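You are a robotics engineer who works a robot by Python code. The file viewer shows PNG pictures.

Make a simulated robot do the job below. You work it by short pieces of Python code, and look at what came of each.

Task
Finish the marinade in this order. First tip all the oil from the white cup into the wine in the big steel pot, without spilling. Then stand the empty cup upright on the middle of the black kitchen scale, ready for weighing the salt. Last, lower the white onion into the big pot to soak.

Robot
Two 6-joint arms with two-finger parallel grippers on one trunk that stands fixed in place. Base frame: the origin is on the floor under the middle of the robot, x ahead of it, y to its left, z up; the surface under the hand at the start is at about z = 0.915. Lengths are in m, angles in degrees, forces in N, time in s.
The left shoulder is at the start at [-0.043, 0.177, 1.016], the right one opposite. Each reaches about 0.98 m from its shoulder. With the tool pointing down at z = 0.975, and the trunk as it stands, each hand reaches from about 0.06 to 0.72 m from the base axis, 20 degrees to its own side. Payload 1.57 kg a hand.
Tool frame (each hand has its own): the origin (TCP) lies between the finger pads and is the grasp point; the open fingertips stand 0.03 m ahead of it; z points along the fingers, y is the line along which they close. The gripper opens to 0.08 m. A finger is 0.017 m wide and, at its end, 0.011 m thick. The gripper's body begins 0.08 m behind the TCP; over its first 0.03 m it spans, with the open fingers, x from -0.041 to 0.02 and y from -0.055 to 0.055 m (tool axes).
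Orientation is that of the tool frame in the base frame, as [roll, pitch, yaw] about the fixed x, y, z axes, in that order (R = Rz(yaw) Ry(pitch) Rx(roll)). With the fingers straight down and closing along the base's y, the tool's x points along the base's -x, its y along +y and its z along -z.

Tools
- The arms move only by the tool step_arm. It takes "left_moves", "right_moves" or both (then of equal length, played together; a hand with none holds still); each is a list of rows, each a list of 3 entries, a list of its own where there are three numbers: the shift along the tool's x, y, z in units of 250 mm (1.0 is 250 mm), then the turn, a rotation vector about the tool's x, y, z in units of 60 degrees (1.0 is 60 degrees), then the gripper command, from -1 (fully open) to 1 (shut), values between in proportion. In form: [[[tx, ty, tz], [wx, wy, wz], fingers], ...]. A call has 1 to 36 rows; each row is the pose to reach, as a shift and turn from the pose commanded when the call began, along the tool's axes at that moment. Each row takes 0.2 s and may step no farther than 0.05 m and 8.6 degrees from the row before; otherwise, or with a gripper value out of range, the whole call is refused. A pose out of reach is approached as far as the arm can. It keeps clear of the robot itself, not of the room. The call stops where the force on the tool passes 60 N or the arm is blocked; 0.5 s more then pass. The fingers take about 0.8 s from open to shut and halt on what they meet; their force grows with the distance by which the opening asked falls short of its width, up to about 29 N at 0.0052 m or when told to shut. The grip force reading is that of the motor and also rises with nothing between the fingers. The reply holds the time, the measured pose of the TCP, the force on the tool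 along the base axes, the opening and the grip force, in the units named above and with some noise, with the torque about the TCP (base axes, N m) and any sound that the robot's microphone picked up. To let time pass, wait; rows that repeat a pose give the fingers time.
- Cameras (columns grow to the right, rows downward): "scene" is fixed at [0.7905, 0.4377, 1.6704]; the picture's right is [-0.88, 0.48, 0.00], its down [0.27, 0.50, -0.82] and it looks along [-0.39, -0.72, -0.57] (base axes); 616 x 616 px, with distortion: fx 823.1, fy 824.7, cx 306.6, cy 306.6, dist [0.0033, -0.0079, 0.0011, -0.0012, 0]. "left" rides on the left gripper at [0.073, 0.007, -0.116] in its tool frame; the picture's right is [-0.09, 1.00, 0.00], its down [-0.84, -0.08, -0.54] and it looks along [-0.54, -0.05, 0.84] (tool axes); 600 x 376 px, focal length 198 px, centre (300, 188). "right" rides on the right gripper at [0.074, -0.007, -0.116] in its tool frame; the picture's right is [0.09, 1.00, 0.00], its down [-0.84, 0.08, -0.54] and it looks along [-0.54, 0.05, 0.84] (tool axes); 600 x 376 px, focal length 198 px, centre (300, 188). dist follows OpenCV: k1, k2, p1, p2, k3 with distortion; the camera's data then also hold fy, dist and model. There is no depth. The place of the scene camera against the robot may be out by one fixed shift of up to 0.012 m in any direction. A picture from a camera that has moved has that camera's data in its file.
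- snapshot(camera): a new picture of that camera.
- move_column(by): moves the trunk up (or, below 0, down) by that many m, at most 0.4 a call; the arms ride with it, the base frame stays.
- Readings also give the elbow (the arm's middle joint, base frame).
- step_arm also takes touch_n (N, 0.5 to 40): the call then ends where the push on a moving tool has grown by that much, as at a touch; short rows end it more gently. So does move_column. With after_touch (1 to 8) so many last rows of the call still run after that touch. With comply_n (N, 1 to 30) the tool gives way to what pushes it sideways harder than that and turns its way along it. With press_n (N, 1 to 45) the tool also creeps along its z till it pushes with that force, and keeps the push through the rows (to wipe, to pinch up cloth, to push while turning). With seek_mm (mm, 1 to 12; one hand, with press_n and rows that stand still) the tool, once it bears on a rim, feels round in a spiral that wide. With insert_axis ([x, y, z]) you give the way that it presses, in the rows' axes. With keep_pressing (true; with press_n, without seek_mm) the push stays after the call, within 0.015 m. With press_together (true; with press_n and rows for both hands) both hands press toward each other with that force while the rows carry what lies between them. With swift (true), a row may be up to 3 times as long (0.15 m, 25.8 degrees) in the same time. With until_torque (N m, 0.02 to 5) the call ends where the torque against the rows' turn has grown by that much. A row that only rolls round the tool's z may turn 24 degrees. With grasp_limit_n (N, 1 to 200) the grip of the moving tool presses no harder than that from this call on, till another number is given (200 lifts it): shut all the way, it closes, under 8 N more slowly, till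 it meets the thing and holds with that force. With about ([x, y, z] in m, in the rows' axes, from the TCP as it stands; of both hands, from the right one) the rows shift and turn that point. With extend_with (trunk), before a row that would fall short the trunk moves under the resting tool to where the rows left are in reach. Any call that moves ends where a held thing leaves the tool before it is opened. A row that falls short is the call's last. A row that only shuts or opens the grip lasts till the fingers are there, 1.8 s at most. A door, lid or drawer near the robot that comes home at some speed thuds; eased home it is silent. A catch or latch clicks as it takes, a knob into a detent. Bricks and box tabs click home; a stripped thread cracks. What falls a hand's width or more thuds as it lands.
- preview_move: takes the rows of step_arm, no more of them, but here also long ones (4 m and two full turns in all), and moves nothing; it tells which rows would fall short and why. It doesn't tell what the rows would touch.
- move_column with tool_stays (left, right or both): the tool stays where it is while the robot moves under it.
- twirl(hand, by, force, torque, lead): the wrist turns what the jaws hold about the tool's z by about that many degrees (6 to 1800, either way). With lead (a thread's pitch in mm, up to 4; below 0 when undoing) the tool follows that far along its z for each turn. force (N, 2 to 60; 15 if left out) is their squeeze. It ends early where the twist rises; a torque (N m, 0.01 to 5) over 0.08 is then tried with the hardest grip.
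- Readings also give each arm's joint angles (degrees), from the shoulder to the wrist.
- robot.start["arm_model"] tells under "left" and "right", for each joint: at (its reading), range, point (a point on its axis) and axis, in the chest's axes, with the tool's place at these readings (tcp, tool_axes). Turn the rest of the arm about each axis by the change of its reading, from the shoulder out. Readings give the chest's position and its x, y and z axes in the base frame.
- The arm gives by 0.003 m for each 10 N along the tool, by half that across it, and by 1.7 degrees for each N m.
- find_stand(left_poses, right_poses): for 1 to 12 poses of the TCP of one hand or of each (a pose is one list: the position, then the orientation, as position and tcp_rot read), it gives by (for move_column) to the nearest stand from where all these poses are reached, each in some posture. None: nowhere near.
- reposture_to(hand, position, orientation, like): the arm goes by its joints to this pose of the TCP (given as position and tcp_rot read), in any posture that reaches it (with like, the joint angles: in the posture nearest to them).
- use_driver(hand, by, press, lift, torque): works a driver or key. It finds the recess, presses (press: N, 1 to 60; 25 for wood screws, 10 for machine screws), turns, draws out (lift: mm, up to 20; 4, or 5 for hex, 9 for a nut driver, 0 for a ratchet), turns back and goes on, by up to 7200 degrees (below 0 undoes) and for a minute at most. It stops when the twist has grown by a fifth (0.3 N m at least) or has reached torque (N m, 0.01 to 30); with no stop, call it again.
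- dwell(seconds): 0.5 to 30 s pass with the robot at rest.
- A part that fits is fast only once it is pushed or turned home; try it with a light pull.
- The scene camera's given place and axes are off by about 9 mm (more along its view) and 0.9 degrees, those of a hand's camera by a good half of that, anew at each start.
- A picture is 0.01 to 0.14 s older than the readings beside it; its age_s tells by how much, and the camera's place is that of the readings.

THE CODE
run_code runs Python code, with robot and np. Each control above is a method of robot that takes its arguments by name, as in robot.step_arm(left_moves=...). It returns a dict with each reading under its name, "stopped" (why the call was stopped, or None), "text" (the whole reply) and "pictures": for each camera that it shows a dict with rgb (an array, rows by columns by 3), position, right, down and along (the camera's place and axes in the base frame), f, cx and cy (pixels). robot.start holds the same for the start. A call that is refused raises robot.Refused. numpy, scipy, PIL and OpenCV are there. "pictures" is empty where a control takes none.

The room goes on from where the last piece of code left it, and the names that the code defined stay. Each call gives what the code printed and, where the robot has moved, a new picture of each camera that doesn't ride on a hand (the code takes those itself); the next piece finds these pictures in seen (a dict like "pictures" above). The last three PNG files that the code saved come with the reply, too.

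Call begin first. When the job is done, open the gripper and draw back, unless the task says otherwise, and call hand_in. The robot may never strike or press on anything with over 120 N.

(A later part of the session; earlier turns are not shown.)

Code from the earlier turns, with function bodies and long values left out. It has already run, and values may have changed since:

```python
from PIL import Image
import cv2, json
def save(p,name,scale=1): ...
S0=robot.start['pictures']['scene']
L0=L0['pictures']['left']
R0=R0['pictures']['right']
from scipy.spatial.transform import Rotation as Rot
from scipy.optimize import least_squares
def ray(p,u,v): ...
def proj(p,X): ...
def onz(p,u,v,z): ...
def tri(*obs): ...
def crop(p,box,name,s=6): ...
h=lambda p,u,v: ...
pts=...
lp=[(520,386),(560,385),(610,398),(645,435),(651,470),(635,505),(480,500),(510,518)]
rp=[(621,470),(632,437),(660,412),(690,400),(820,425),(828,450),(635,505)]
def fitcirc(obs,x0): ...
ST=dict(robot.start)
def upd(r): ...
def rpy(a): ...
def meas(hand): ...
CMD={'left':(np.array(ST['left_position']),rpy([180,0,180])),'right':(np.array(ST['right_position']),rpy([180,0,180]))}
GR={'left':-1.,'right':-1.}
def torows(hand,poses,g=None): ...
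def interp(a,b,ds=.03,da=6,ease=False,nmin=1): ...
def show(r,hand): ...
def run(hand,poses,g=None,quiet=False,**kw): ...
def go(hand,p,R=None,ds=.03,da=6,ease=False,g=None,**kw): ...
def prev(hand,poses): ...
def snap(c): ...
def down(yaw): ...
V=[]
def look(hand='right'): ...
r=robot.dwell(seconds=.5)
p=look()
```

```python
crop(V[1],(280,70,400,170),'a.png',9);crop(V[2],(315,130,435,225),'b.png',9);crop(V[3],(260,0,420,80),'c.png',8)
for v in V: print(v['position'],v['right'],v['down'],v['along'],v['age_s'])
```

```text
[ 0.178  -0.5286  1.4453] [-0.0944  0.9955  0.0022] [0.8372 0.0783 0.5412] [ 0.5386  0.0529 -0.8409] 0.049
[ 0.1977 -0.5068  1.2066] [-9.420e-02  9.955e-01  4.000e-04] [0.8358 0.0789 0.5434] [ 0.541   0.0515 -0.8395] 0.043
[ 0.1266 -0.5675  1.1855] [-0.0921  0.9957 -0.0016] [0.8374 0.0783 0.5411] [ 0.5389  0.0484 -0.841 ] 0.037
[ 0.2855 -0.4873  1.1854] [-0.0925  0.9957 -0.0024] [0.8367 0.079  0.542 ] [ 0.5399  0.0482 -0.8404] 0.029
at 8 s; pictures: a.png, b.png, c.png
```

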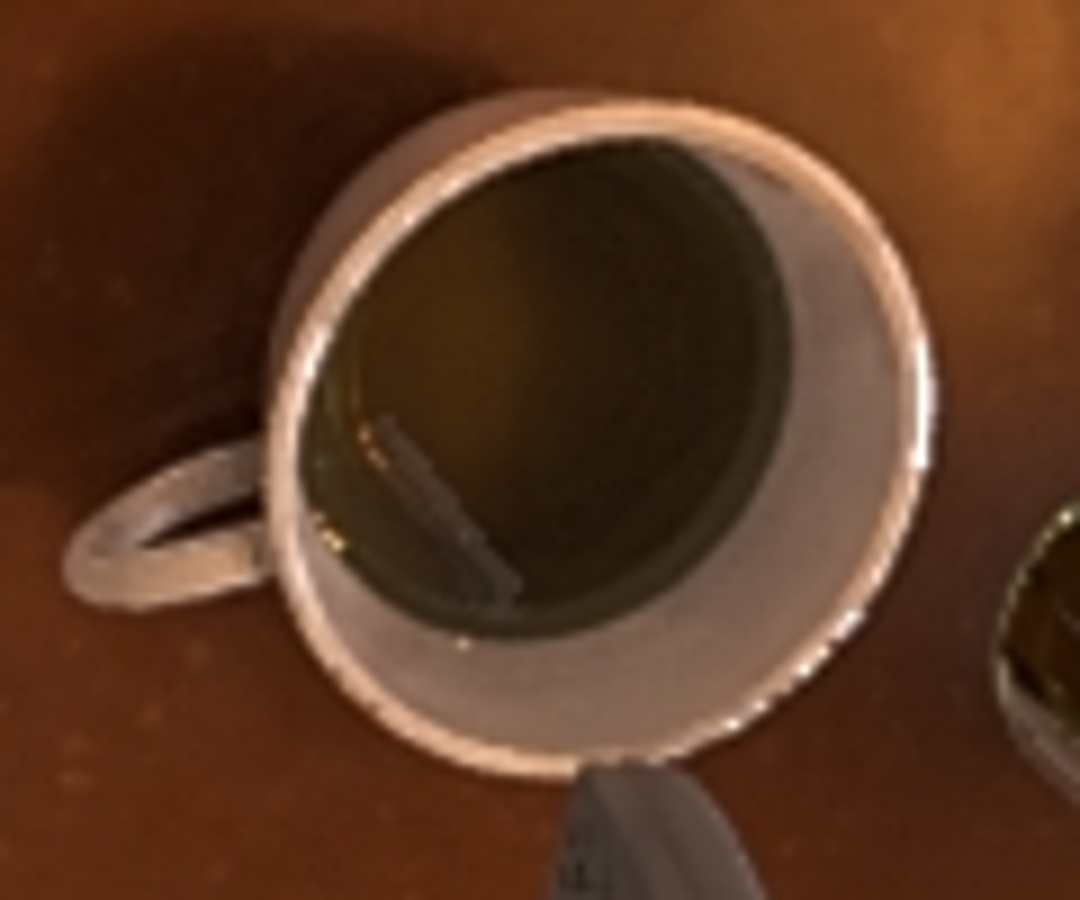

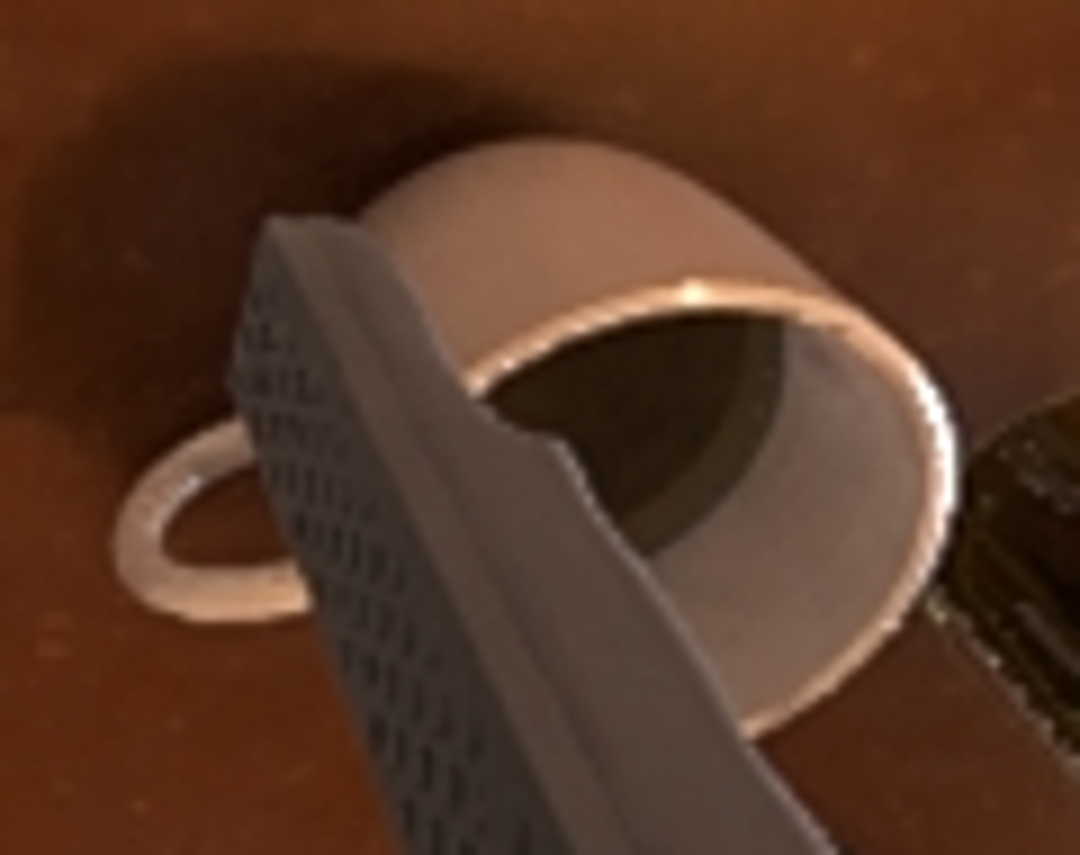

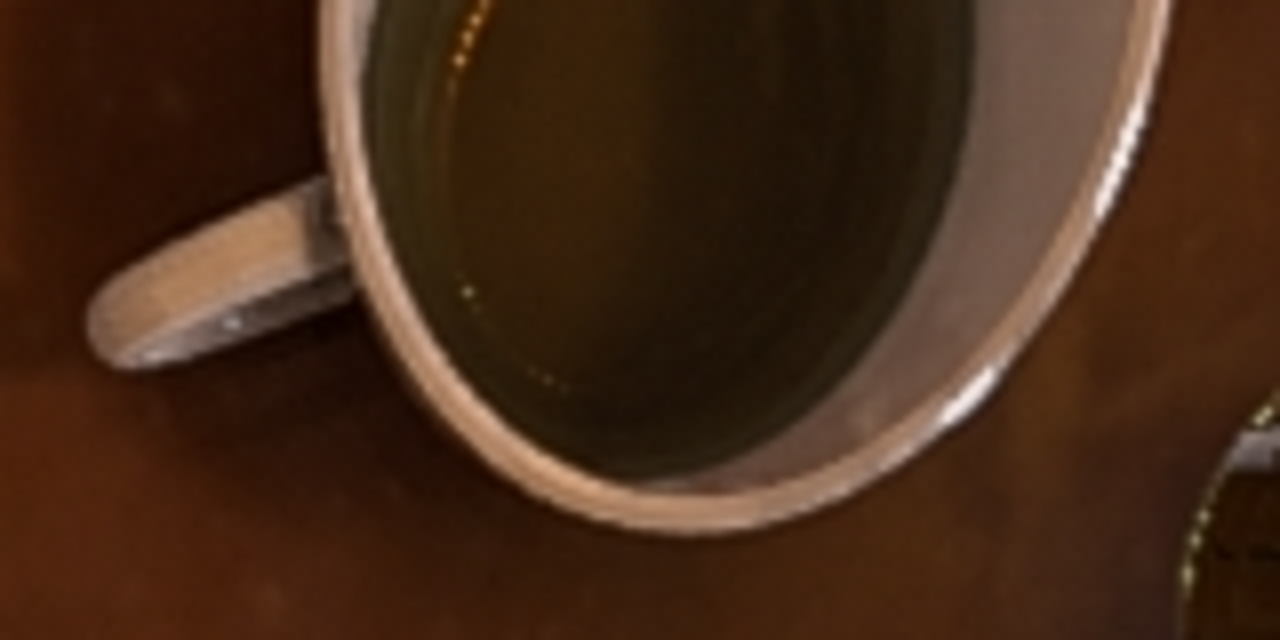

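```python
def cp(box,s,P): return [(box[0]+u/s-.5,box[1]+v/s-.5) for u,v in P]
def fitc(obs,x0):
    def f(x):
        r=[]
        for p,P in obs:
            for u,v in P:
                X=onz(p,u,v,x[2]); r.append(np.hypot(*(X[:2]-x[:2]))-x[3])
        return r
    s=least_squares(f,x0);return s.x.round(4),np.round(np.array(s.fun)*1000,1)
r1=cp((280,70),9,[(630,98),(780,132),(890,240),(936,400),(900,560),(790,700),(540,778),(400,735),(290,600),(268,470),(310,320),(440,170)])
r2=cp((315,130),9,[(700,280),(850,306),(935,390),(960,490),(920,610),(800,712),(580,310),(480,365)])
r3=cp((260,0),8,[(320,30),(335,190),(400,355),(520,485),(700,535),(860,492),(1000,385),(1110,220),(1170,30)])
r0=cp((200,30),7,[(350,170),(450,210),(505,320),(470,420),(385,464),(290,425),(238,310),(270,210)])
print(fitc([(V[1],r1),(V[2],r2),(V[3],r3),(R0,r0)],[.25,-.46,.98,.04]))
print(fitc([(V[1],r1),(V[2],r2),(V[3],r3)],[.25,-.46,.98,.04]))
o1=cp((280,70),9,[(720,175),(792,340),(740,510),(640,605),(520,640),(400,605)])
o2=cp((315,130),9,[(785,340),(765,440),(660,555)])
o3=cp((260,0),8,[(362,80),(975,40),(950,210),(860,365),(720,465)])
print('oil',fitc([(V[1],o1),(V[2],o2),(V[3],o3)],[.25,-.46,.96,.04]))
print('T',tri(h(V[1],351,347),h(V[2],433,438),h(V[3],266,233),h(V[0],466,274),h(R0,340,229)))
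print('disp',tri(h(V[2],490,461),h(V[3],355,279),h(V[0],503,296),h(R0,379,252)))
print('whisk end',tri(h(V[1],566,470),h(V[3],546,411),h(V[0],589,366)))
print('handle tip',tri((V[1],*cp((280,70),9,[(68,565)])[0]),(V[2],*cp((315,130),9,[(116,545)])[0]),(V[3],*cp((260,0),8,[(92,340)])[0])))
print('onion',tri(h(V[3],484,497),h(V[0],553,415),h(L0,335,407),h(S0,214,683)))
print('oil top',tri(h(V[0],868,318),h(R0,619,238)))
```

```text
(array([ 0.2485, -0.4521,  0.9878,  0.0396]), array([-0.5, -0.6, -0.7,  0.2,  1. ,  1.6,  0.9,  0.9,  0.3, -0. , -0.8,
       -1.1,  1. ,  0.7, -0.3, -0.1,  0.3, -1.5,  0.6,  0.5, -0.2, -0.6,
       -1.2, -1.5, -1.7, -1.4, -0.7, -0.2, -0. , -0.7,  0. ,  1.7, -0.4,
        0.9,  2.2,  1.5, -0.2]))
(array([ 0.2483, -0.452 ,  0.9877,  0.0394]), array([-0.6, -0.7, -0.7,  0.2,  1.1,  1.9,  1.3,  1.3,  0.7,  0.3, -0.6,
       -1. ,  1. ,  0.6, -0.4, -0.1,  0.4, -1.2,  0.7,  0.6,  0.1, -0.2,
       -0.8, -1. , -1.3, -1.1, -0.4, -0. ,  0. ]))
oil (array([ 0.2484, -0.4529,  0.9494,  0.0344]), array([-0.2,  0.2,  0.2,  0.7,  0.8,  0. , -0.1, -0.7, -0.5, -0.1,  0.5,
        0.6, -0.3, -1.1]))
T (array([ 0.3632, -0.6875,  0.933 ]), [0.0015, 0.0006, 0.0011, 0.0009, 0.0016])
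disp (array([ 0.39  , -0.6425,  0.9289]), [0.0005, 0.0013, 0.0009, 0.001])
whisk end (array([ 0.494 , -0.5144,  0.9235]), [0.0012, 0.0014, 0.0011])
handle tip (array([ 0.2745, -0.516 ,  0.9564]), [0.0017, 0.001, 0.0008])
onion (array([ 0.5894, -0.5645,  0.9299]), [0.007, 0.0028, 0.0102, 0.0042])
oil top (array([ 0.2768, -0.3327,  1.1931]), [0.0024, 0.0024])
at 8 s; pictures: none, as the robot has not moved
```

```python
def settle(hand='right',s=.6):
    r=robot.dwell(seconds=s); upd(r); return r
go('right',[.37,-.60,1.12],down(0),quiet=True)
go('right',[.33,-.60,1.10],down(-68)); settle(); p=look(); save(p,'a.png',2)
go('right',[.47,-.68,1.10],down(-68)); settle(); p=look(); save(p,'b.png',2)
go('right',[.53,-.60,1.13],down(10)); settle(); p=look(); save(p,'c.png',2)
```

```text
t 12.7 stop None pos [0.3307, -0.6018, 1.099] rot [179.9, 0.3, 111.8] F [0.4, 0.5, -0.1] T [0.0, -0.01, -0.02] w 0.08 gf 0.2 q [51.8, 21.1, 0.0, 85.2, 5.4, 85.5, 16.2] elb [0.0702, -0.2738, 1.3265]
   > right joints allow a turn about the tool's z of: [150.0, -180.0]
!! short 0.0384 0.3
t 17.1 stop None pos [0.4368, -0.6607, 1.0987] rot [-179.7, 0.0, 112.0] F [1.4, -0.3, -1.4] T [0.02, 0.11, -0.02] w 0.08 gf 0.2 q [47.9, 48.2, 0.0, 69.9, 4.3, 86.1, 19.9] elb [0.1597, -0.3622, 1.2386]
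   > right hand out of reach, approached as far as the arm can: row 5 (row 5: the arm is stretched; short by 0.013 m and 0.0 degrees)
   > right joints allow a turn about the tool's z of: [150.0, -190.0]
!! short 0.0792 52.8
t 19.1 stop None pos [0.4646, -0.6392, 1.1086] rot [-179.8, 0.0, 137.2] F [1.2, 0.2, -0.2] T [-0.01, 0.01, -0.02] w 0.08 gf 0.1 q [44.8, 56.6, 0.0, 58.6, 4.2, 85.6, -2.1] elb [0.1877, -0.3773, 1.194]
   > right hand out of reach, approached as far as the arm can: row 5 (row 5: the arm is stretched; short by 0.005 m and 3.0 degrees)
   > right joints allow a turn about the tool's z of: [170.0, -170.0]
at 20 s; pictures: scene, a.png, b.png, c.png
```

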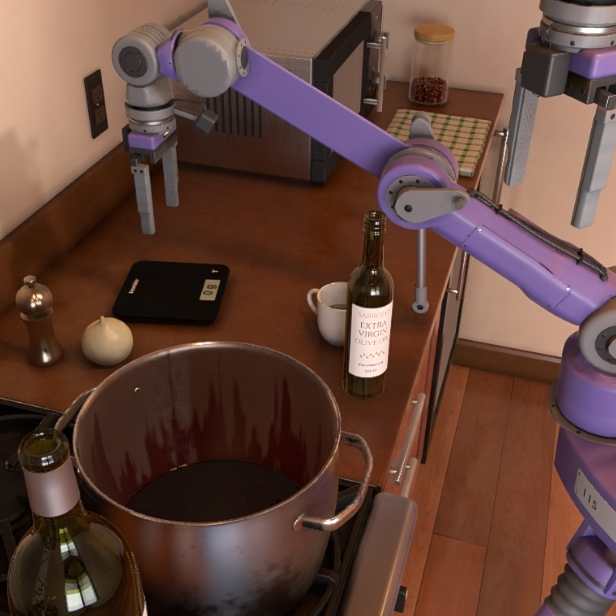

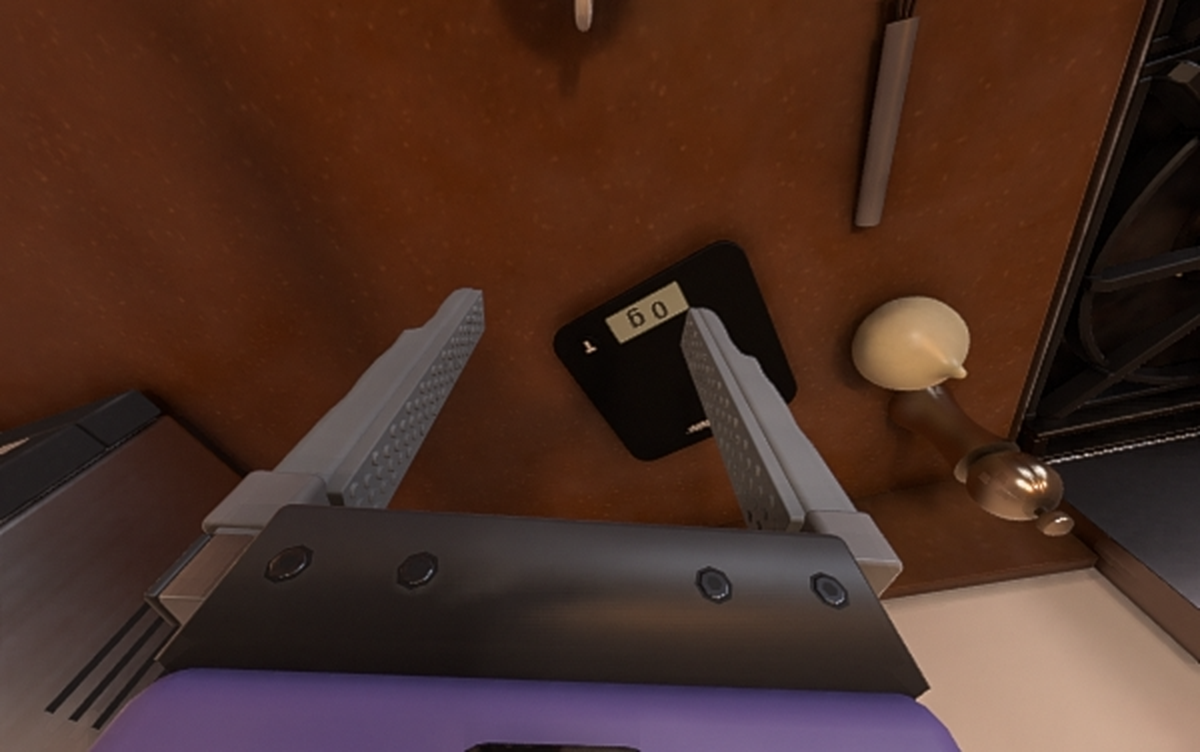

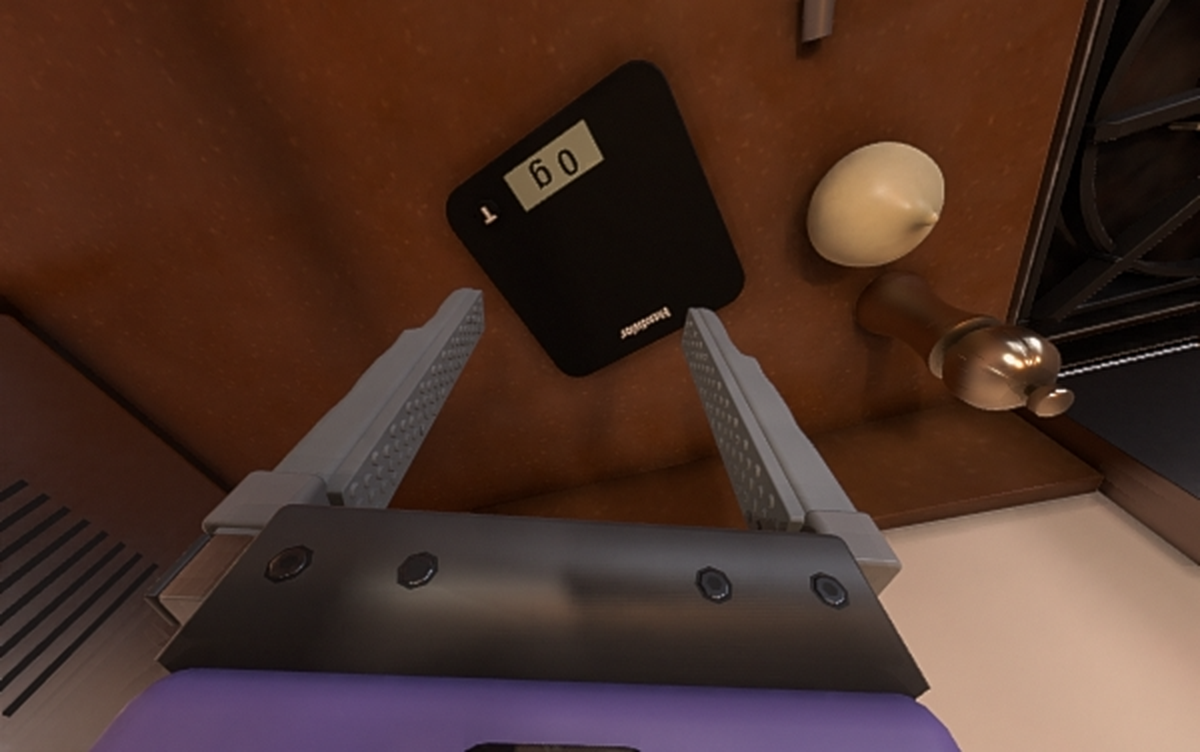

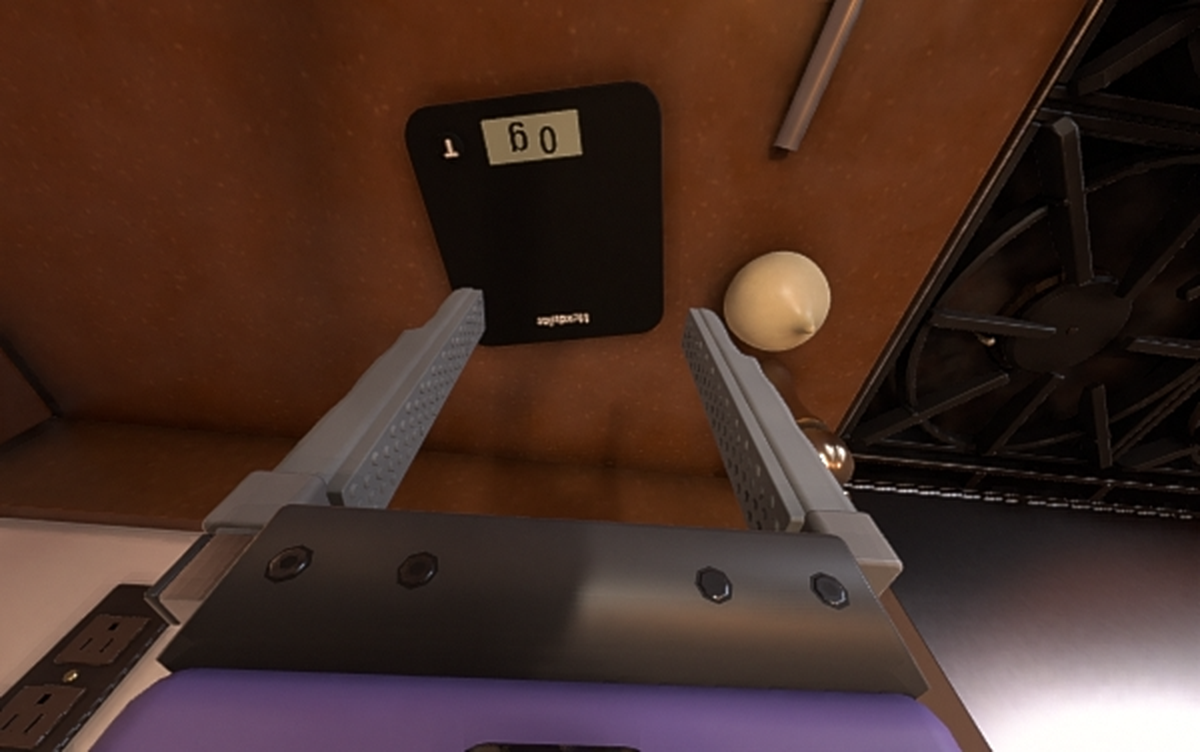

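```python
S1=snap('scene'); L1=snap('left'); ST1=dict(ST)
print({k:v for k,v in ST.items() if 'chest' in k or 'trunk' in k or k.startswith('right')})
save(S1,'a.png',2); save(L1,'b.png',2)
```

```text
{'right_position': [0.4646, -0.6397, 1.1083], 'right_tcp_rot': [-179.8, 0.1, 137.2], 'right_ft_force': [0.0, -0.8, -1.0], 'right_wrist_torque': [-0.03, 0.03, 0.0], 'right_gripper_width': 0.08, 'right_gripper_force': 0.1, 'right_joint angles': [44.8, 56.6, 0.0, 58.6, 4.2, 85.6, -2.0], 'right_elbow': [0.1864, -0.3798, 1.1941], 'trunk travel left (down, up)': [-0.306, 0.022], 'chest position': [-0.0664, 0.0, 1.0307], 'chest axes': [[0.9944, 0.0, -0.1055], [0.0, 1.0, 0.0001], [0.1055, -0.0001, 0.9944]], 'right_mean force': [0.06, 0.17, 0.12]}
at 20 s; pictures: a.png, b.png
```

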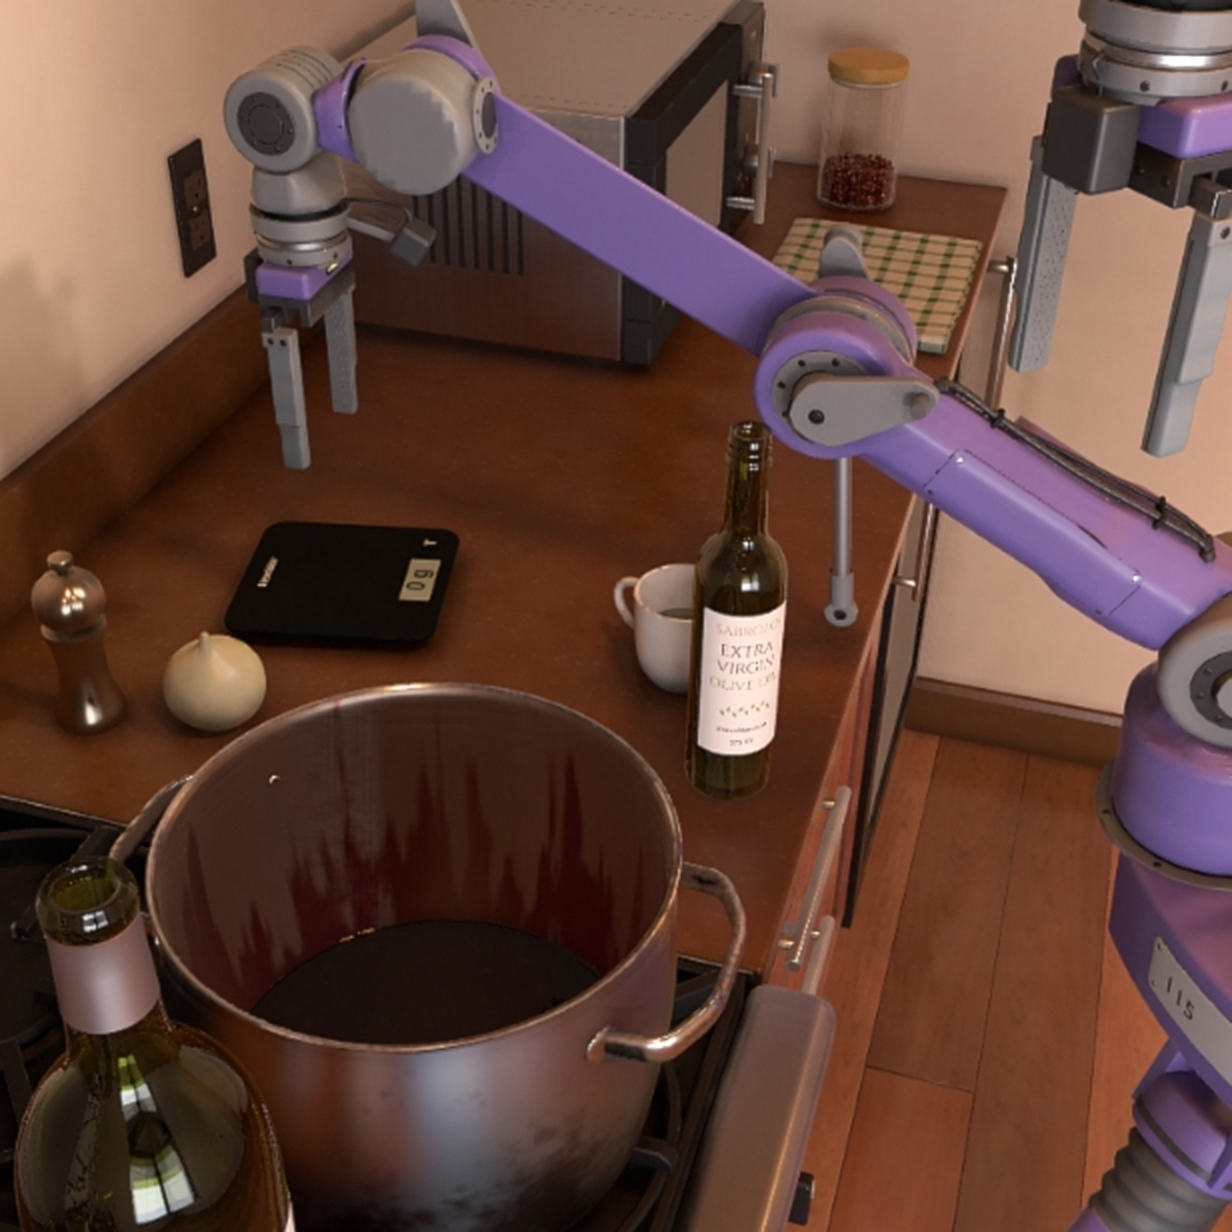

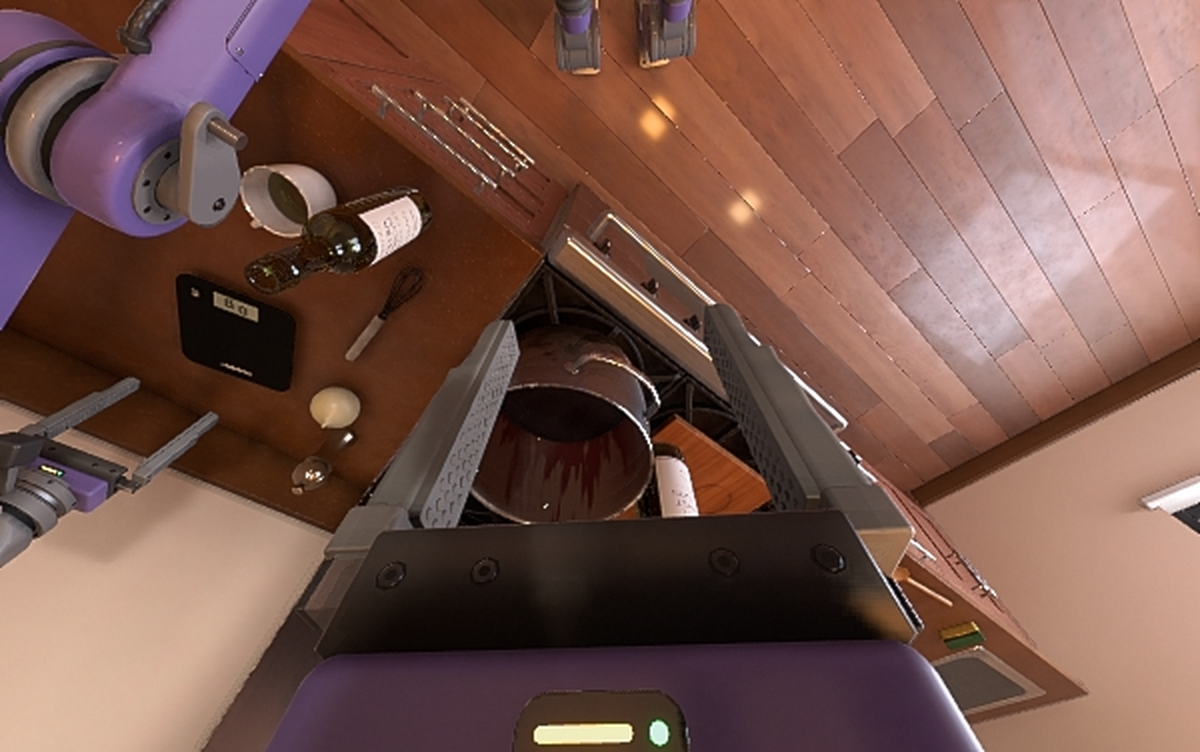

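```python
def chest(st=None):
    st=st or ST
    return np.array(st['chest position']),np.array(st['chest axes']).T   # columns=axes
def ik(p,R,st=None):
    c,A=chest(st); W=A.T@(np.array(p)-.22*R.apply([0,0,1])-c)-np.array([.03,-.1766,0])
    yaw=np.arctan2(W[1],W[0]); r=np.hypot(W[0],W[1])-.1; hh=W[2]; D=np.hypot(r,hh)
    a,b=.3432,.317
    ok=D<a+b
    ca=np.clip((a*a+D*D-b*b)/(2*a*D),-1,1)
    q2=np.arctan2(r,hh)-np.arccos(ca)
    q4=np.arctan2(r-a*np.sin(q2),hh-a*np.cos(q2))
    u=A@np.array([np.cos(yaw),np.sin(yaw),0]); n=A@np.array([-np.sin(yaw),np.cos(yaw),0]); z=A[:,2]
    S=c+A@np.array([.03,-.1766,0]); E=S+a*(np.sin(q2)*u+np.cos(q2)*z); F=E+b*(np.sin(q4)*u+np.cos(q4)*z)
    zt=R.apply([0,0,1]); q6=np.degrees(np.arccos(zt@u)); q5=np.degrees(np.arctan2(zt@n,-zt@z))
    return dict(q=np.round([-np.degrees(yaw),np.degrees(q2),np.degrees(q4),q5,q6],1),D=D,S=S,E=E,F=F,W=F+.1*u,u=u,n=n,z=z)
K=ik(*meas('right')); print(K)
def loc(X,O): return np.round([(X-O)@K['u'],(X-O)@K['n'],(X-O)@K['z']],3)
X,e=tri(h(S1,817,416),h(L1,219,205)); print('bolt',X,e,loc(X,K['E']))
X,e=tri(h(S1,925,403),h(L1,243,141)); print('pin',X,e,loc(X,K['E']))
def onplane(p,u,v,O,n):
    o,d=ray(p,u,v); return o+d*((O-o)@n)/(d@n)
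for off in (-.04,-.06,-.08):
    print(off,'rod',loc(onplane(*h(S1,841,614),K['E']+off*K['n'],K['n']),K['E']),loc(onplane(*h(S1,843,245),K['E']+off*K['n'],K['n']),K['E']))
for off in (.04,.06,.08):
    print(off,'motor',loc(onplane(*h(S1,412,135),K['F']+off*K['n'],K['n']),K['F']),'wrist',loc(onplane(*h(S1,262,120),K['W']+off*K['n'],K['n']),K['W']))
for off in (-.04,-.02,0,.02):
    print(off,'plate',loc(onplane(*h(S1,620,225),K['F']+off*K['n'],K['n']),(K['F']+K['E'])/2), (K['F']-K['E'])@K['u'],(K['F']-K['E'])@K['z'])
print('tcp px',proj(S1,meas('right')[0])*2,'tips',proj(S1,[meas('right')[0]+meas('right')[1].apply([0,s*.0455,.03]) for s in(-1,1)])*2)
print('wine top',tri(h(S0,88,890),h(V[0],1000,745)))
```

```text
{'q': array([44.7, 54.3, 61.4,  4.1, 85.6]), 'D': np.float64(0.6589176013285164), 'S': array([-0.036568  , -0.1766    ,  1.02751734]), 'E': array([ 0.18145215, -0.37264606,  1.20589114]), 'F': array([ 0.39416273, -0.56852309,  1.33579058]), 'W': array([ 0.46482639, -0.6388811 ,  1.32828655]), 'u': array([ 0.70663657, -0.70358004, -0.07504035]), 'n': array([ 0.69963999,  0.71061602, -0.07415663]), 'z': array([ 1.055e-01, -1.000e-04,  9.944e-01])}
bolt [ 0.2327 -0.3228  1.1795] [0.0023, 0.0023] [ 0.003  0.073 -0.021]
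pin [ 0.1977 -0.2614  1.2076] [0.002, 0.002] [-0.067  0.09   0.003]
-0.04 rod [ 0.008 -0.04  -0.27 ] [ 0.004 -0.04   0.041]
-0.06 rod [ 0.012 -0.06  -0.286] [ 0.008 -0.06   0.031]
-0.08 rod [ 0.016 -0.08  -0.302] [ 0.011 -0.08   0.022]
0.04 motor [-0.014  0.04  -0.008] wrist [-0.01  0.04  0.  ]
0.06 motor [-0.023  0.06   0.   ] wrist [-0.022  0.06   0.008]
0.08 motor [-0.033  0.08   0.009] wrist [-0.033  0.08   0.016]
-0.04 plate [ 0.019 -0.04  -0.026] 0.27837654346180507 0.15163255845354723
-0.02 plate [ 0.013 -0.02  -0.017] 0.27837654346180507 0.15163255845354723
0 plate [ 0.006 -0.    -0.007] 0.27837654346180507 0.15163255845354723
0.02 plate [-0.001  0.02   0.002] 0.27837654346180507 0.15163255845354723
tcp px [[308.67566232 391.87125486]] tips [[335.86183473 400.33921753]
 [288.44481845 456.41984837]]
wine top (array([0.7551, 0.0063, 1.2867]), [0.0011, 0.0011])
at 20 s; pictures: none, as the robot has not moved
```

```python
def spheres(p,R,st=None,w=.08):
    K=ik(p,R,st); S,E,F,W,u,n,z=[K[k] for k in 'S E F W u n z'.split()]; L=[]
    def seg(a,b,r,name,N=8):
        for t in np.linspace(0,1,N): L.append((a+(b-a)*t,r,name))
    seg(S+.01*n,E+.01*n,.042,'upper',14)
    seg(E-.03*n,E+.04*n,.055,'hub',4); seg(E+.07*n,E+.08*n-.07*u,.03,'crank',4)
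    seg(E-.05*n,E-.05*n-.3*z,.02,'rod',14)
    seg(E-.01*n,F-.01*n,.035,'fore',14); seg(F-.02*n,F+.03*n,.055,'motor',3); seg(F,W,.04,'neck',3); L.append((W,.058,'wrist'))
    T=lambda *v:np.array(p)+R.apply(v)
    seg(W,T(0,0,-.125),.043,'flange',5)
    for x in(-.026,.005): seg(T(x,-.04,-.095),T(x,.04,-.095),.02,'body',5)
    seg(T(.03,0,-.14),T(.078,-.007,-.122),.022,'cam',4)
    for s in(-1,1): seg(T(0,s*(w/2+.007),-.08),T(0,s*(w/2+.0055),.022),.010,'finger',9)
    return K,L
def cyl(X,c,r,z0,z1):
    a=np.hypot(X[0]-c[0],X[1]-c[1])-r; b=max(z0-X[2],X[2]-z1)
    return np.hypot(max(a,0),max(b,0))+min(max(a,b),0)
POT=np.array([.585,-.150,1.115]); POTR=.133
def tube(X):
    a=abs(np.hypot(X[0]-POT[0],X[1]-POT[1])-POTR)-.003; b=X[2]-POT[2]
    return np.hypot(max(a,0),max(b,0))
OBS={'oil':lambda X:min(cyl(X,(.278,-.332),.031,.9,1.12),cyl(X,(.278,-.332),.016,.9,1.195)),
 'pot':tube,
 'wine':lambda X:min(cyl(X,(.755,.006),.05,.9,1.2),cyl(X,(.755,.006),.018,.9,1.295)),
 'mill':lambda X:cyl(X,(.665,-.595),.028,.9,1.06),
 'counter':lambda X:X[2]-.915 if X[0]*.83-X[1]*.56>.30 else 1}
def clear(poses,extra=None,w=.08,st=None,pr=True):
    best={};qs=[];Dm=0
    for i,(p,R) in enumerate(poses):
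        K,L=spheres(p,R,st,w); qs.append(K['q']);Dm=max(Dm,K['D'])
        if extra: L=L+[(np.array(p)+R.apply(c),r,nm) for c,r,nm in extra]
        for o,f in OBS.items():
            for c,r,nm in L:
                d=f(c)-r
                if o not in best or d<best[o][0]: best[o]=(round(float(d),3),nm,i)
    if pr: print(best,'Dmax',round(Dm,3),'q last',qs[-1],'q6 range',min(q[4] for q in qs),max(q[4] for q in qs))
    return best,Dm
clear([meas('right')])
tgt=([.35,-.55,1.15],down(-42.8))
P=interp(CMD['right'],tgt,.02); clear(P)
run('right',P)
```

```text
{'oil': (-0.001, 'hub', 0), 'pot': (0.242, 'crank', 0), 'wine': (0.539, 'crank', 0), 'mill': (0.134, 'finger', 0), 'counter': (-0.024, 'rod', 0)} Dmax 0.659 q last [44.7 54.3 61.4  4.1 85.6] q6 range 85.6 85.6
{'oil': (0.037, 'hub', 0), 'pot': (0.268, 'crank', 0), 'wine': (0.547, 'crank', 0), 'mill': (0.149, 'finger', 0), 'counter': (0.136, 'rod', 0)} Dmax 0.646 q last [47.  16.6 80.5  4.4 85.9] q6 range 85.7 85.9
t 21.7 stop None pos [0.349, -0.5495, 1.1511] rot [179.6, 0.2, 137.0] F [-0.1, 0.2, 0.3] T [0.02, -0.03, 0.0] w 0.08 gf 0.1 q [47.3, 16.7, 0.0, 80.3, 4.9, 85.7, -4.6] elb [0.0648, -0.2509, 1.3453]
   > right joints allow a turn about the tool's z of: [170.0, -160.0]
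at 22 s; pictures: scene
```

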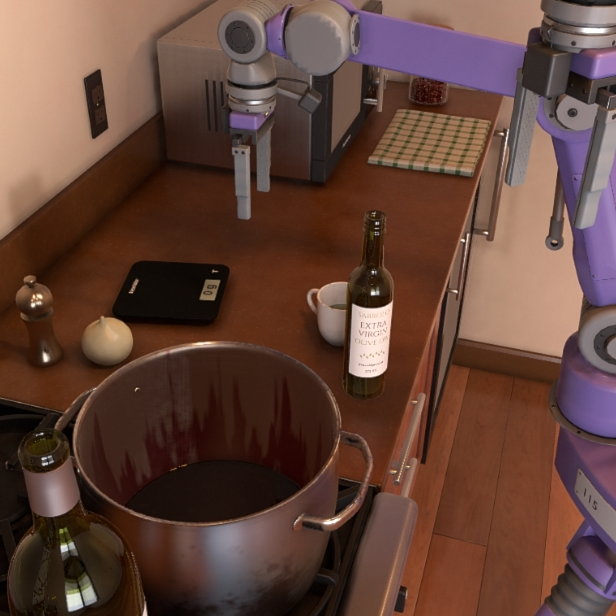

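```python
P=interp(CMD['right'],([.285,-.535,1.08],down(-68)),.02); b,_=clear(P)
assert b['oil'][0]>.03
run('right',P); settle(); p=look(); save(p,'a.png',2)
crop(p,(215,130,385,200),'b.png',8)
def blob(p,u,v,thr=None,R=40):
    g=cv2.cvtColor(p['rgb'],cv2.COLOR_RGB2GRAY); s=4
    G=cv2.resize(g,None,fx=s,fy=s,interpolation=cv2.INTER_CUBIC)
    x,y=int(u*s),int(v*s)
    loc_=G[max(0,y-12):y+12,max(0,x-12):x+12]; t=thr or (np.percentile(loc_,90)+12)/2
    n,lab=cv2.connectedComponents((G>t).astype(np.uint8))
    ll=lab[max(0,y-12):y+12,max(0,x-12):x+12]; k=np.bincount(ll[ll>0]).argmax()
    m=(lab==k).astype(np.uint8); c=max(cv2.findContours(m,cv2.RETR_EXTERNAL,cv2.CHAIN_APPROX_NONE)[0],key=cv2.contourArea)
    return c[:,0,:].astype(float),s
def quad(p,u,v):
    c,s=blob(p,u,v); hull=cv2.convexHull(c.astype(np.float32))
    for e in np.arange(1,30,.5):
        q=cv2.approxPolyDP(hull,e,True)
        if len(q)<=4:break
    q=q[:,0,:]; lines=[]
    for i in range(4):
        a,b=q[i],q[(i+1)%4]; d=(b-a);Ln=np.linalg.norm(d);d/=Ln; t=(c-a)@d/Ln; nn=abs((c-a)@np.array([-d[1],d[0]]))
        pts=c[(t>.15)&(t<.85)&(nn<5)]; lines.append(cv2.fitLine(pts.astype(np.float32),cv2.DIST_HUBER,0,.01,.01)[:,0])
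    out=[]
    for i in range(4):
        l1,l2=lines[i-1],lines[i]; t=np.linalg.solve(np.c_[l1[:2],-l2[:2]],l2[2:]-l1[2:]); out.append((l1[2:]+t[0]*l1[:2]+.5)/s-.5)
    out=np.array(out); X=np.array([onz(p,a,b,.93) for a,b in out]); d=X-X.mean(0)
    ang=np.arctan2(d[:,1],d[:,0]); return out[np.argsort((ang-np.radians(-35))%(2*np.pi))]
views={'R0':(R0,379,252),'0':(V[0],503,296),'2':(V[2],490,461),'3':(V[3],355,279),'4':(V[4],648,311),'5':(V[5],553,167),'6':(V[6],532,137)}
Q={}
for k,(pp,u,v) in views.items():
    Q[k]=quad(pp,u/2,v/2); print(k,np.round([onz(pp,a,b,.93)[:2] for a,b in Q[k]],4).tolist())
```

```text
{'oil': (0.09, 'motor', 4), 'pot': (0.279, 'finger', 0), 'wine': (0.568, 'motor', 0), 'mill': (0.272, 'finger', 0), 'counter': (0.133, 'finger', 4)} Dmax 0.543 q last [50.9  7.9 96.4  4.7 86.2] q6 range 85.9 86.2
t 23.2 stop None pos [0.2851, -0.536, 1.0802] rot [179.5, 0.1, 111.7] F [-0.9, -0.5, 0.6] T [-0.03, 0.0, 0.02] w 0.08 gf 0.0 q [51.2, 7.7, 0.0, 96.3, 5.1, 85.9, 16.8] elb [0.025, -0.2093, 1.3644]
   > right joints allow a turn about the tool's z of: [150.0, -190.0]
R0 [[0.4181, -0.6226], [0.3966, -0.6096], [0.3642, -0.6608], [0.3859, -0.6745]]
Traceback (most recent call last):
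  File "code11", line 32, in <module>
    Q[k]=quad(pp,u/2,v/2); print(k,np.round([onz(pp,a,b,.93)[:2] for a,b in Q[k]],4).tolist())
         ~~~~^^^^^^^^^^^^
  File "code11", line 23, in quad
    pts=c[(t>.15)&(t<.85)&(nn<5)]; lines.append(cv2.fitLine(pts.astype(np.float32),cv2.DIST_HUBER,0,.01,.01)[:,0])
                                                ~~~~~~~~~~~^^^^^^^^^^^^^^^^^^^^^^^^^^^^^^^^^^^^^^^^^^^^^^^^^
cv2.error: OpenCV(4.12.0) /io/opencv/modules/imgproc/src/linefit.cpp:50: error: (-215:Assertion failed) count > 0 in function 'fitLine2D_wods'
at 24 s; pictures: scene, a.png, b.png
```

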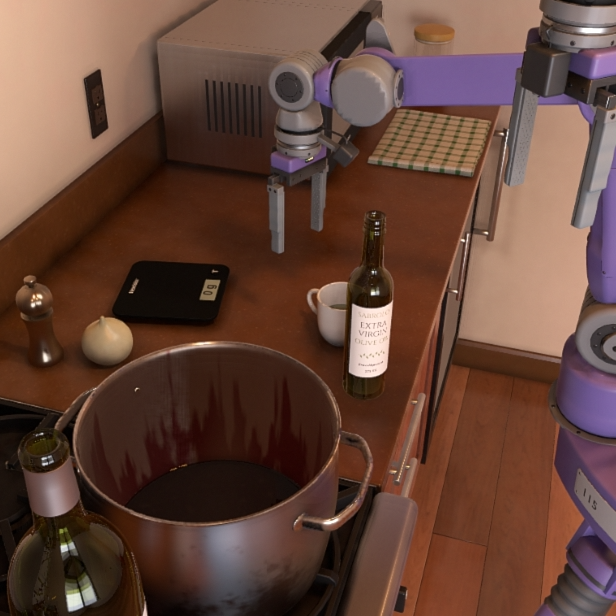

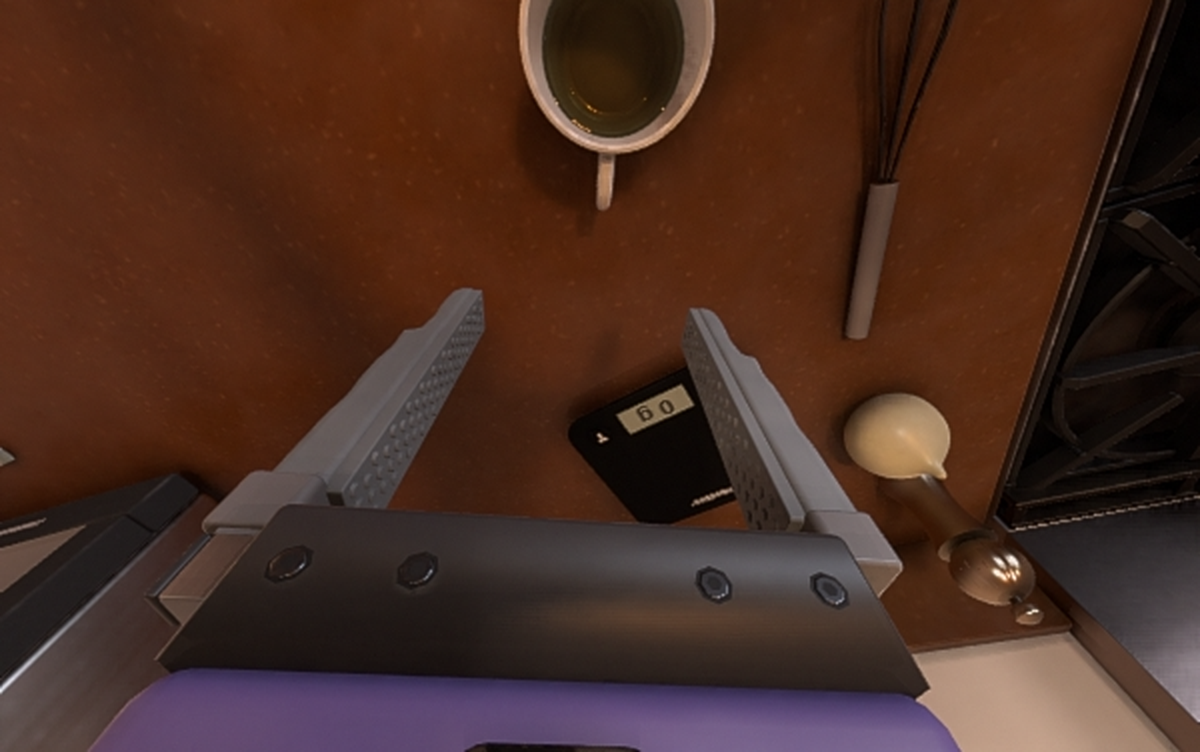

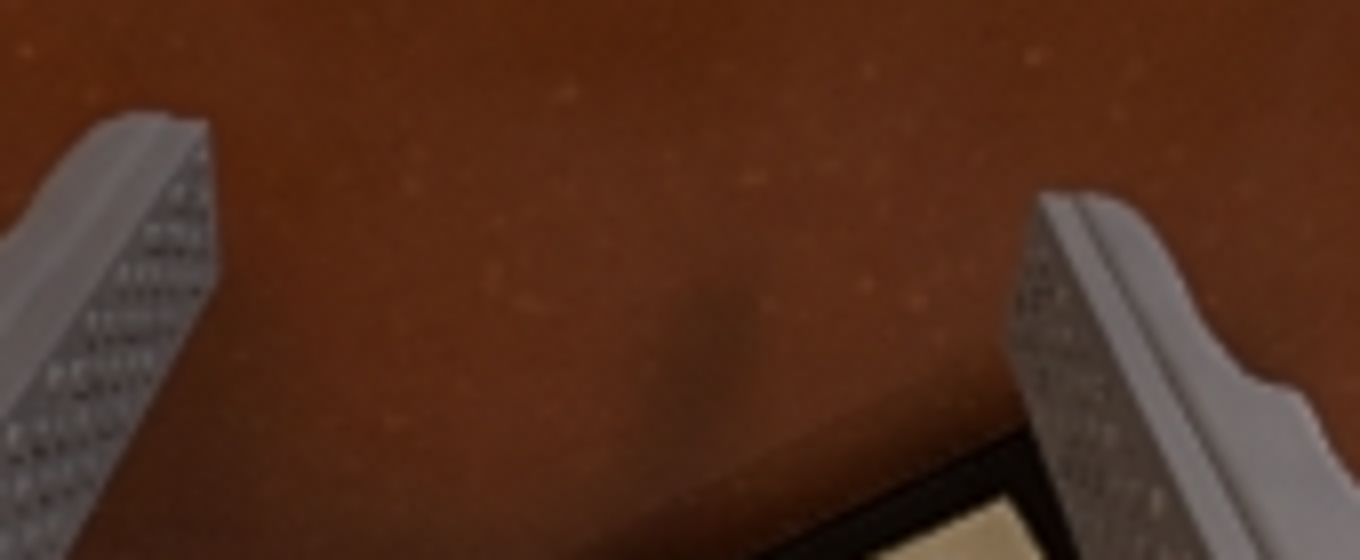

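```python
views['7']=(V[7],654,409)
Q={}
for k,(pp,u,v) in views.items():
    try:
        Q[k]=quad(pp,u/2,v/2); print(k,np.round([onz(pp,a,b,.93)[:2] for a,b in Q[k]],4).tolist())
    except Exception as e: print(k,'fail')
crop(V[7],(240,0,380,115),'a.png',8)
pp=V[7]; t,Rt=pp['tcp']
print(proj(pp,[t+Rt.apply([x,y,.03]) for y in(-.04,.04) for x in(.0085,-.0085)]))
print(cp((215,130),8,[(208,121),(219,280),(1041,193),(1007,345)]))
```

```text
R0 [[0.4181, -0.6226], [0.3966, -0.6096], [0.3642, -0.6608], [0.3859, -0.6745]]
0 fail
2 [[0.4171, -0.6228], [0.3958, -0.6094], [0.3634, -0.6612], [0.3846, -0.6745]]
3 [[0.4158, -0.6224], [0.395, -0.6094], [0.3626, -0.6609], [0.3838, -0.6743]]
4 [[0.4127, -0.6111], [0.3918, -0.598], [0.3595, -0.6497], [0.3806, -0.6629]]
5 [[0.4134, -0.6127], [0.3925, -0.5997], [0.3604, -0.6512], [0.381, -0.664]]
6 [[0.4132, -0.6165], [0.3926, -0.6035], [0.3604, -0.6549], [0.3809, -0.6679]]
7 [[0.4139, -0.6129], [0.3924, -0.5996], [0.3599, -0.6517], [0.381, -0.6651]]
[[251.78415043 154.6257401 ]
 [252.60173288 173.29179231]
 [350.29193402 162.90475226]
 [345.80527235 180.69581665]]
[(240.5, 144.625), (241.875, 164.5), (344.625, 153.625), (340.375, 172.625)]
at 24 s; pictures: a.png
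```

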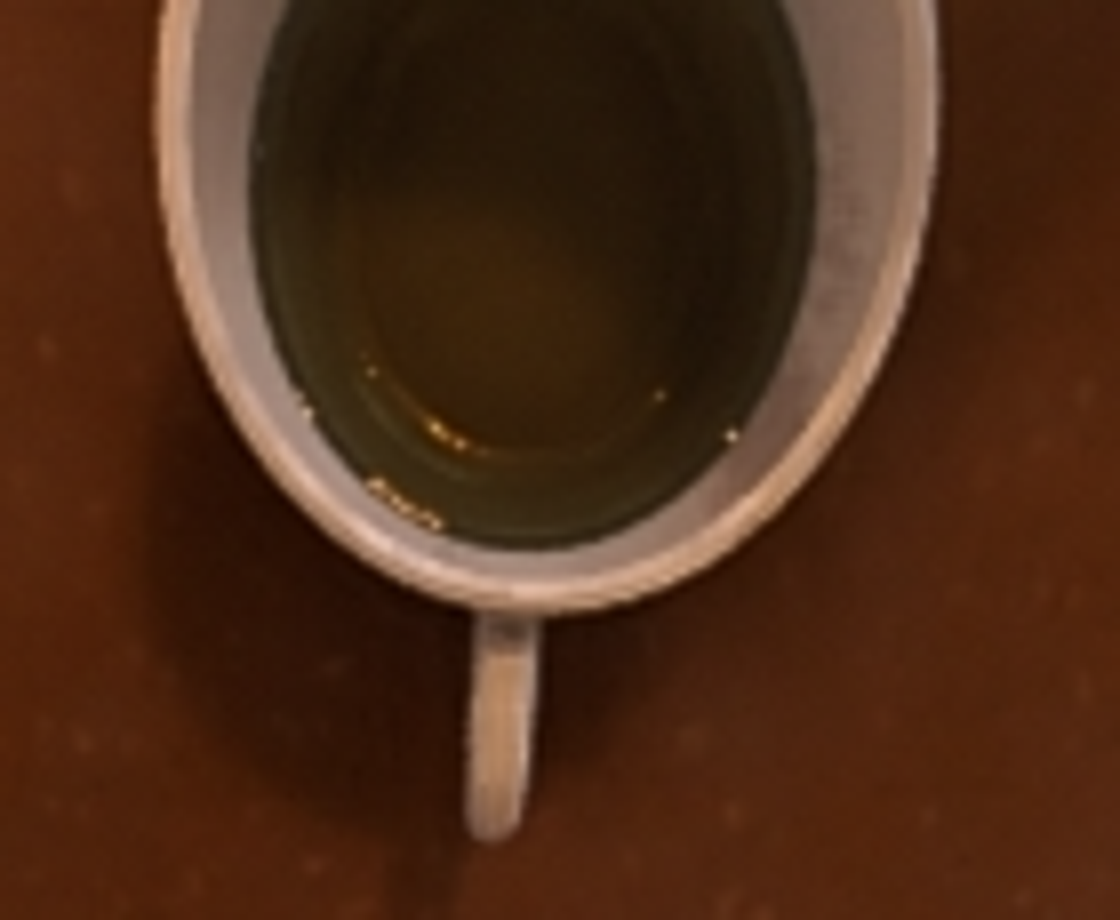

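```python
def corr(p,x):
    q=dict(p); M=np.c_[p['right'],p['down'],p['along']]
    q['position']=np.array(p['position'])+M@x[:3]; M2=M@Rot.from_rotvec(x[3:6]).as_matrix()
    q['right'],q['down'],q['along']=M2.T; return q
r7=cp((240,0),8,[(156,100),(175,280),(250,450),(380,575),(540,618),(700,570),(830,440),(915,270),(941,80)])
rims=[(V[1],r1),(V[2],r2),(V[3],r3),(R0,r0),(V[7],r7)]
fo=np.array(cp((215,130),8,[(208,121),(219,280),(1041,193),(1007,345)]))
def res(x,wf=1.):
    c=x[:6]; pts=x[6:18].reshape(4,3); cu=x[18:22]; fz,fx,fy=x[22:25]; r=[]
    for k,q in Q.items(): r+=list(((proj(corr(views[k][0],c),pts)-q)/.5).ravel())
    for p,P in rims:
        pc=corr(p,c)
        for u,v in P: r.append((np.hypot(*(onz(pc,u,v,cu[2])[:2]-cu[:2]))-cu[3])/.0008)
    for pp in (V[7],V[5],V[3],V[2]):
        t,Rt=pp['tcp']
        r+=list((wf*(proj(corr(pp,c),[t+Rt.apply([a*fx,b*fy,fz]) for b in(-1,1) for a in(1,-1)])-fo)/2).ravel())
    r+=[(fz-.03)/.002,(fx-.0085)/.001,(fy-.04)/.0005]
    r+=list(c[:3]/.005)+list(c[3:]/np.radians(.5))
    return np.array(r)
x0=np.r_[np.zeros(6),np.array([onz(V[6],a,b,.93) for a,b in Q['6']]).ravel(),.2485,-.452,.988,.039,.03,.0085,.04]
for wf in (0.0,1.):
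    s=least_squares(res,x0,args=(wf,),x_scale=.001); x=s.x
    print('cam',x[:3].round(4),np.degrees(x[3:6]).round(2),'\ndisp',x[6:18].reshape(4,3).round(4).tolist(),'\ncup',x[18:22].round(4),'fing',x[22:].round(4),'rms',np.sqrt(np.mean(s.fun**2)))
CR=x[:6]; CUP=x[18:22]; DISP=x[6:18].reshape(4,3)
C=lambda p:corr(p,CR)
print('handle tip',tri((C(V[1]),*cp((280,70),9,[(68,565)])[0]),(C(V[2]),*cp((315,130),9,[(116,545)])[0]),(C(V[3]),*cp((260,0),8,[(92,340)])[0]),(C(V[7]),*cp((240,0),8,[(494,840)])[0])))
for uv in [(473,625),(545,625),(466,740),(533,740),(466,815),(522,815)]:
    print(uv,onz(C(V[7]),*cp((240,0),8,[uv])[0],.972).round(4))
print('oil top',tri(h(C(V[0]),868,318),h(C(R0),619,238)))
print('onion tip',tri(h(C(V[4]),963,373),h(C(V[5]),934,219),h(C(V[6]),812,329),h(C(V[7]),942,475)))
print('mill top',tri(h(C(V[4]),1057,523),h(C(V[5]),1052,401),h(C(V[7]),1030,614)))
```

```text
cam [0.0066 0.0064 0.0039] [ 0.27  0.11 -0.03] 
disp [[0.4225, -0.6147, 0.9289], [0.4016, -0.6017, 0.9287], [0.3692, -0.6535, 0.9287], [0.39, -0.6663, 0.9294]] 
cup [ 0.2538 -0.4447  0.988   0.0396] fing [0.03   0.0085 0.04  ] rms 0.7169990723367686
cam [0.0063 0.0076 0.0025] [ 0.29  0.12 -0.01] 
disp [[0.4224, -0.6149, 0.9307], [0.4014, -0.6019, 0.9305], [0.3691, -0.6537, 0.9305], [0.3899, -0.6665, 0.9312]] 
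cup [ 0.2539 -0.4449  0.9898  0.0396] fing [0.0304 0.0086 0.0408] rms 0.7602729902150109
handle tip (array([ 0.2805, -0.5087,  0.9576]), [0.0016, 0.0012, 0.001, 0.0005])
(473, 625) [ 0.2656 -0.4856  0.972 ]
(545, 625) [ 0.2737 -0.4814  0.972 ]
(466, 740) [ 0.2708 -0.4977  0.972 ]
(533, 740) [ 0.2785 -0.4937  0.972 ]
(466, 815) [ 0.2749 -0.5057  0.972 ]
(522, 815) [ 0.2815 -0.5023  0.972 ]
oil top (array([ 0.2823, -0.3252,  1.1948]), [0.0024, 0.0024])
onion tip (array([ 0.5938, -0.5537,  0.9885]), [0.0018, 0.0009, 0.0004, 0.001])
mill top (array([ 0.6764, -0.5982,  1.0512]), [0.0016, 0.0012, 0.0015])
at 24 s; pictures: none, as the robot has not moved
```

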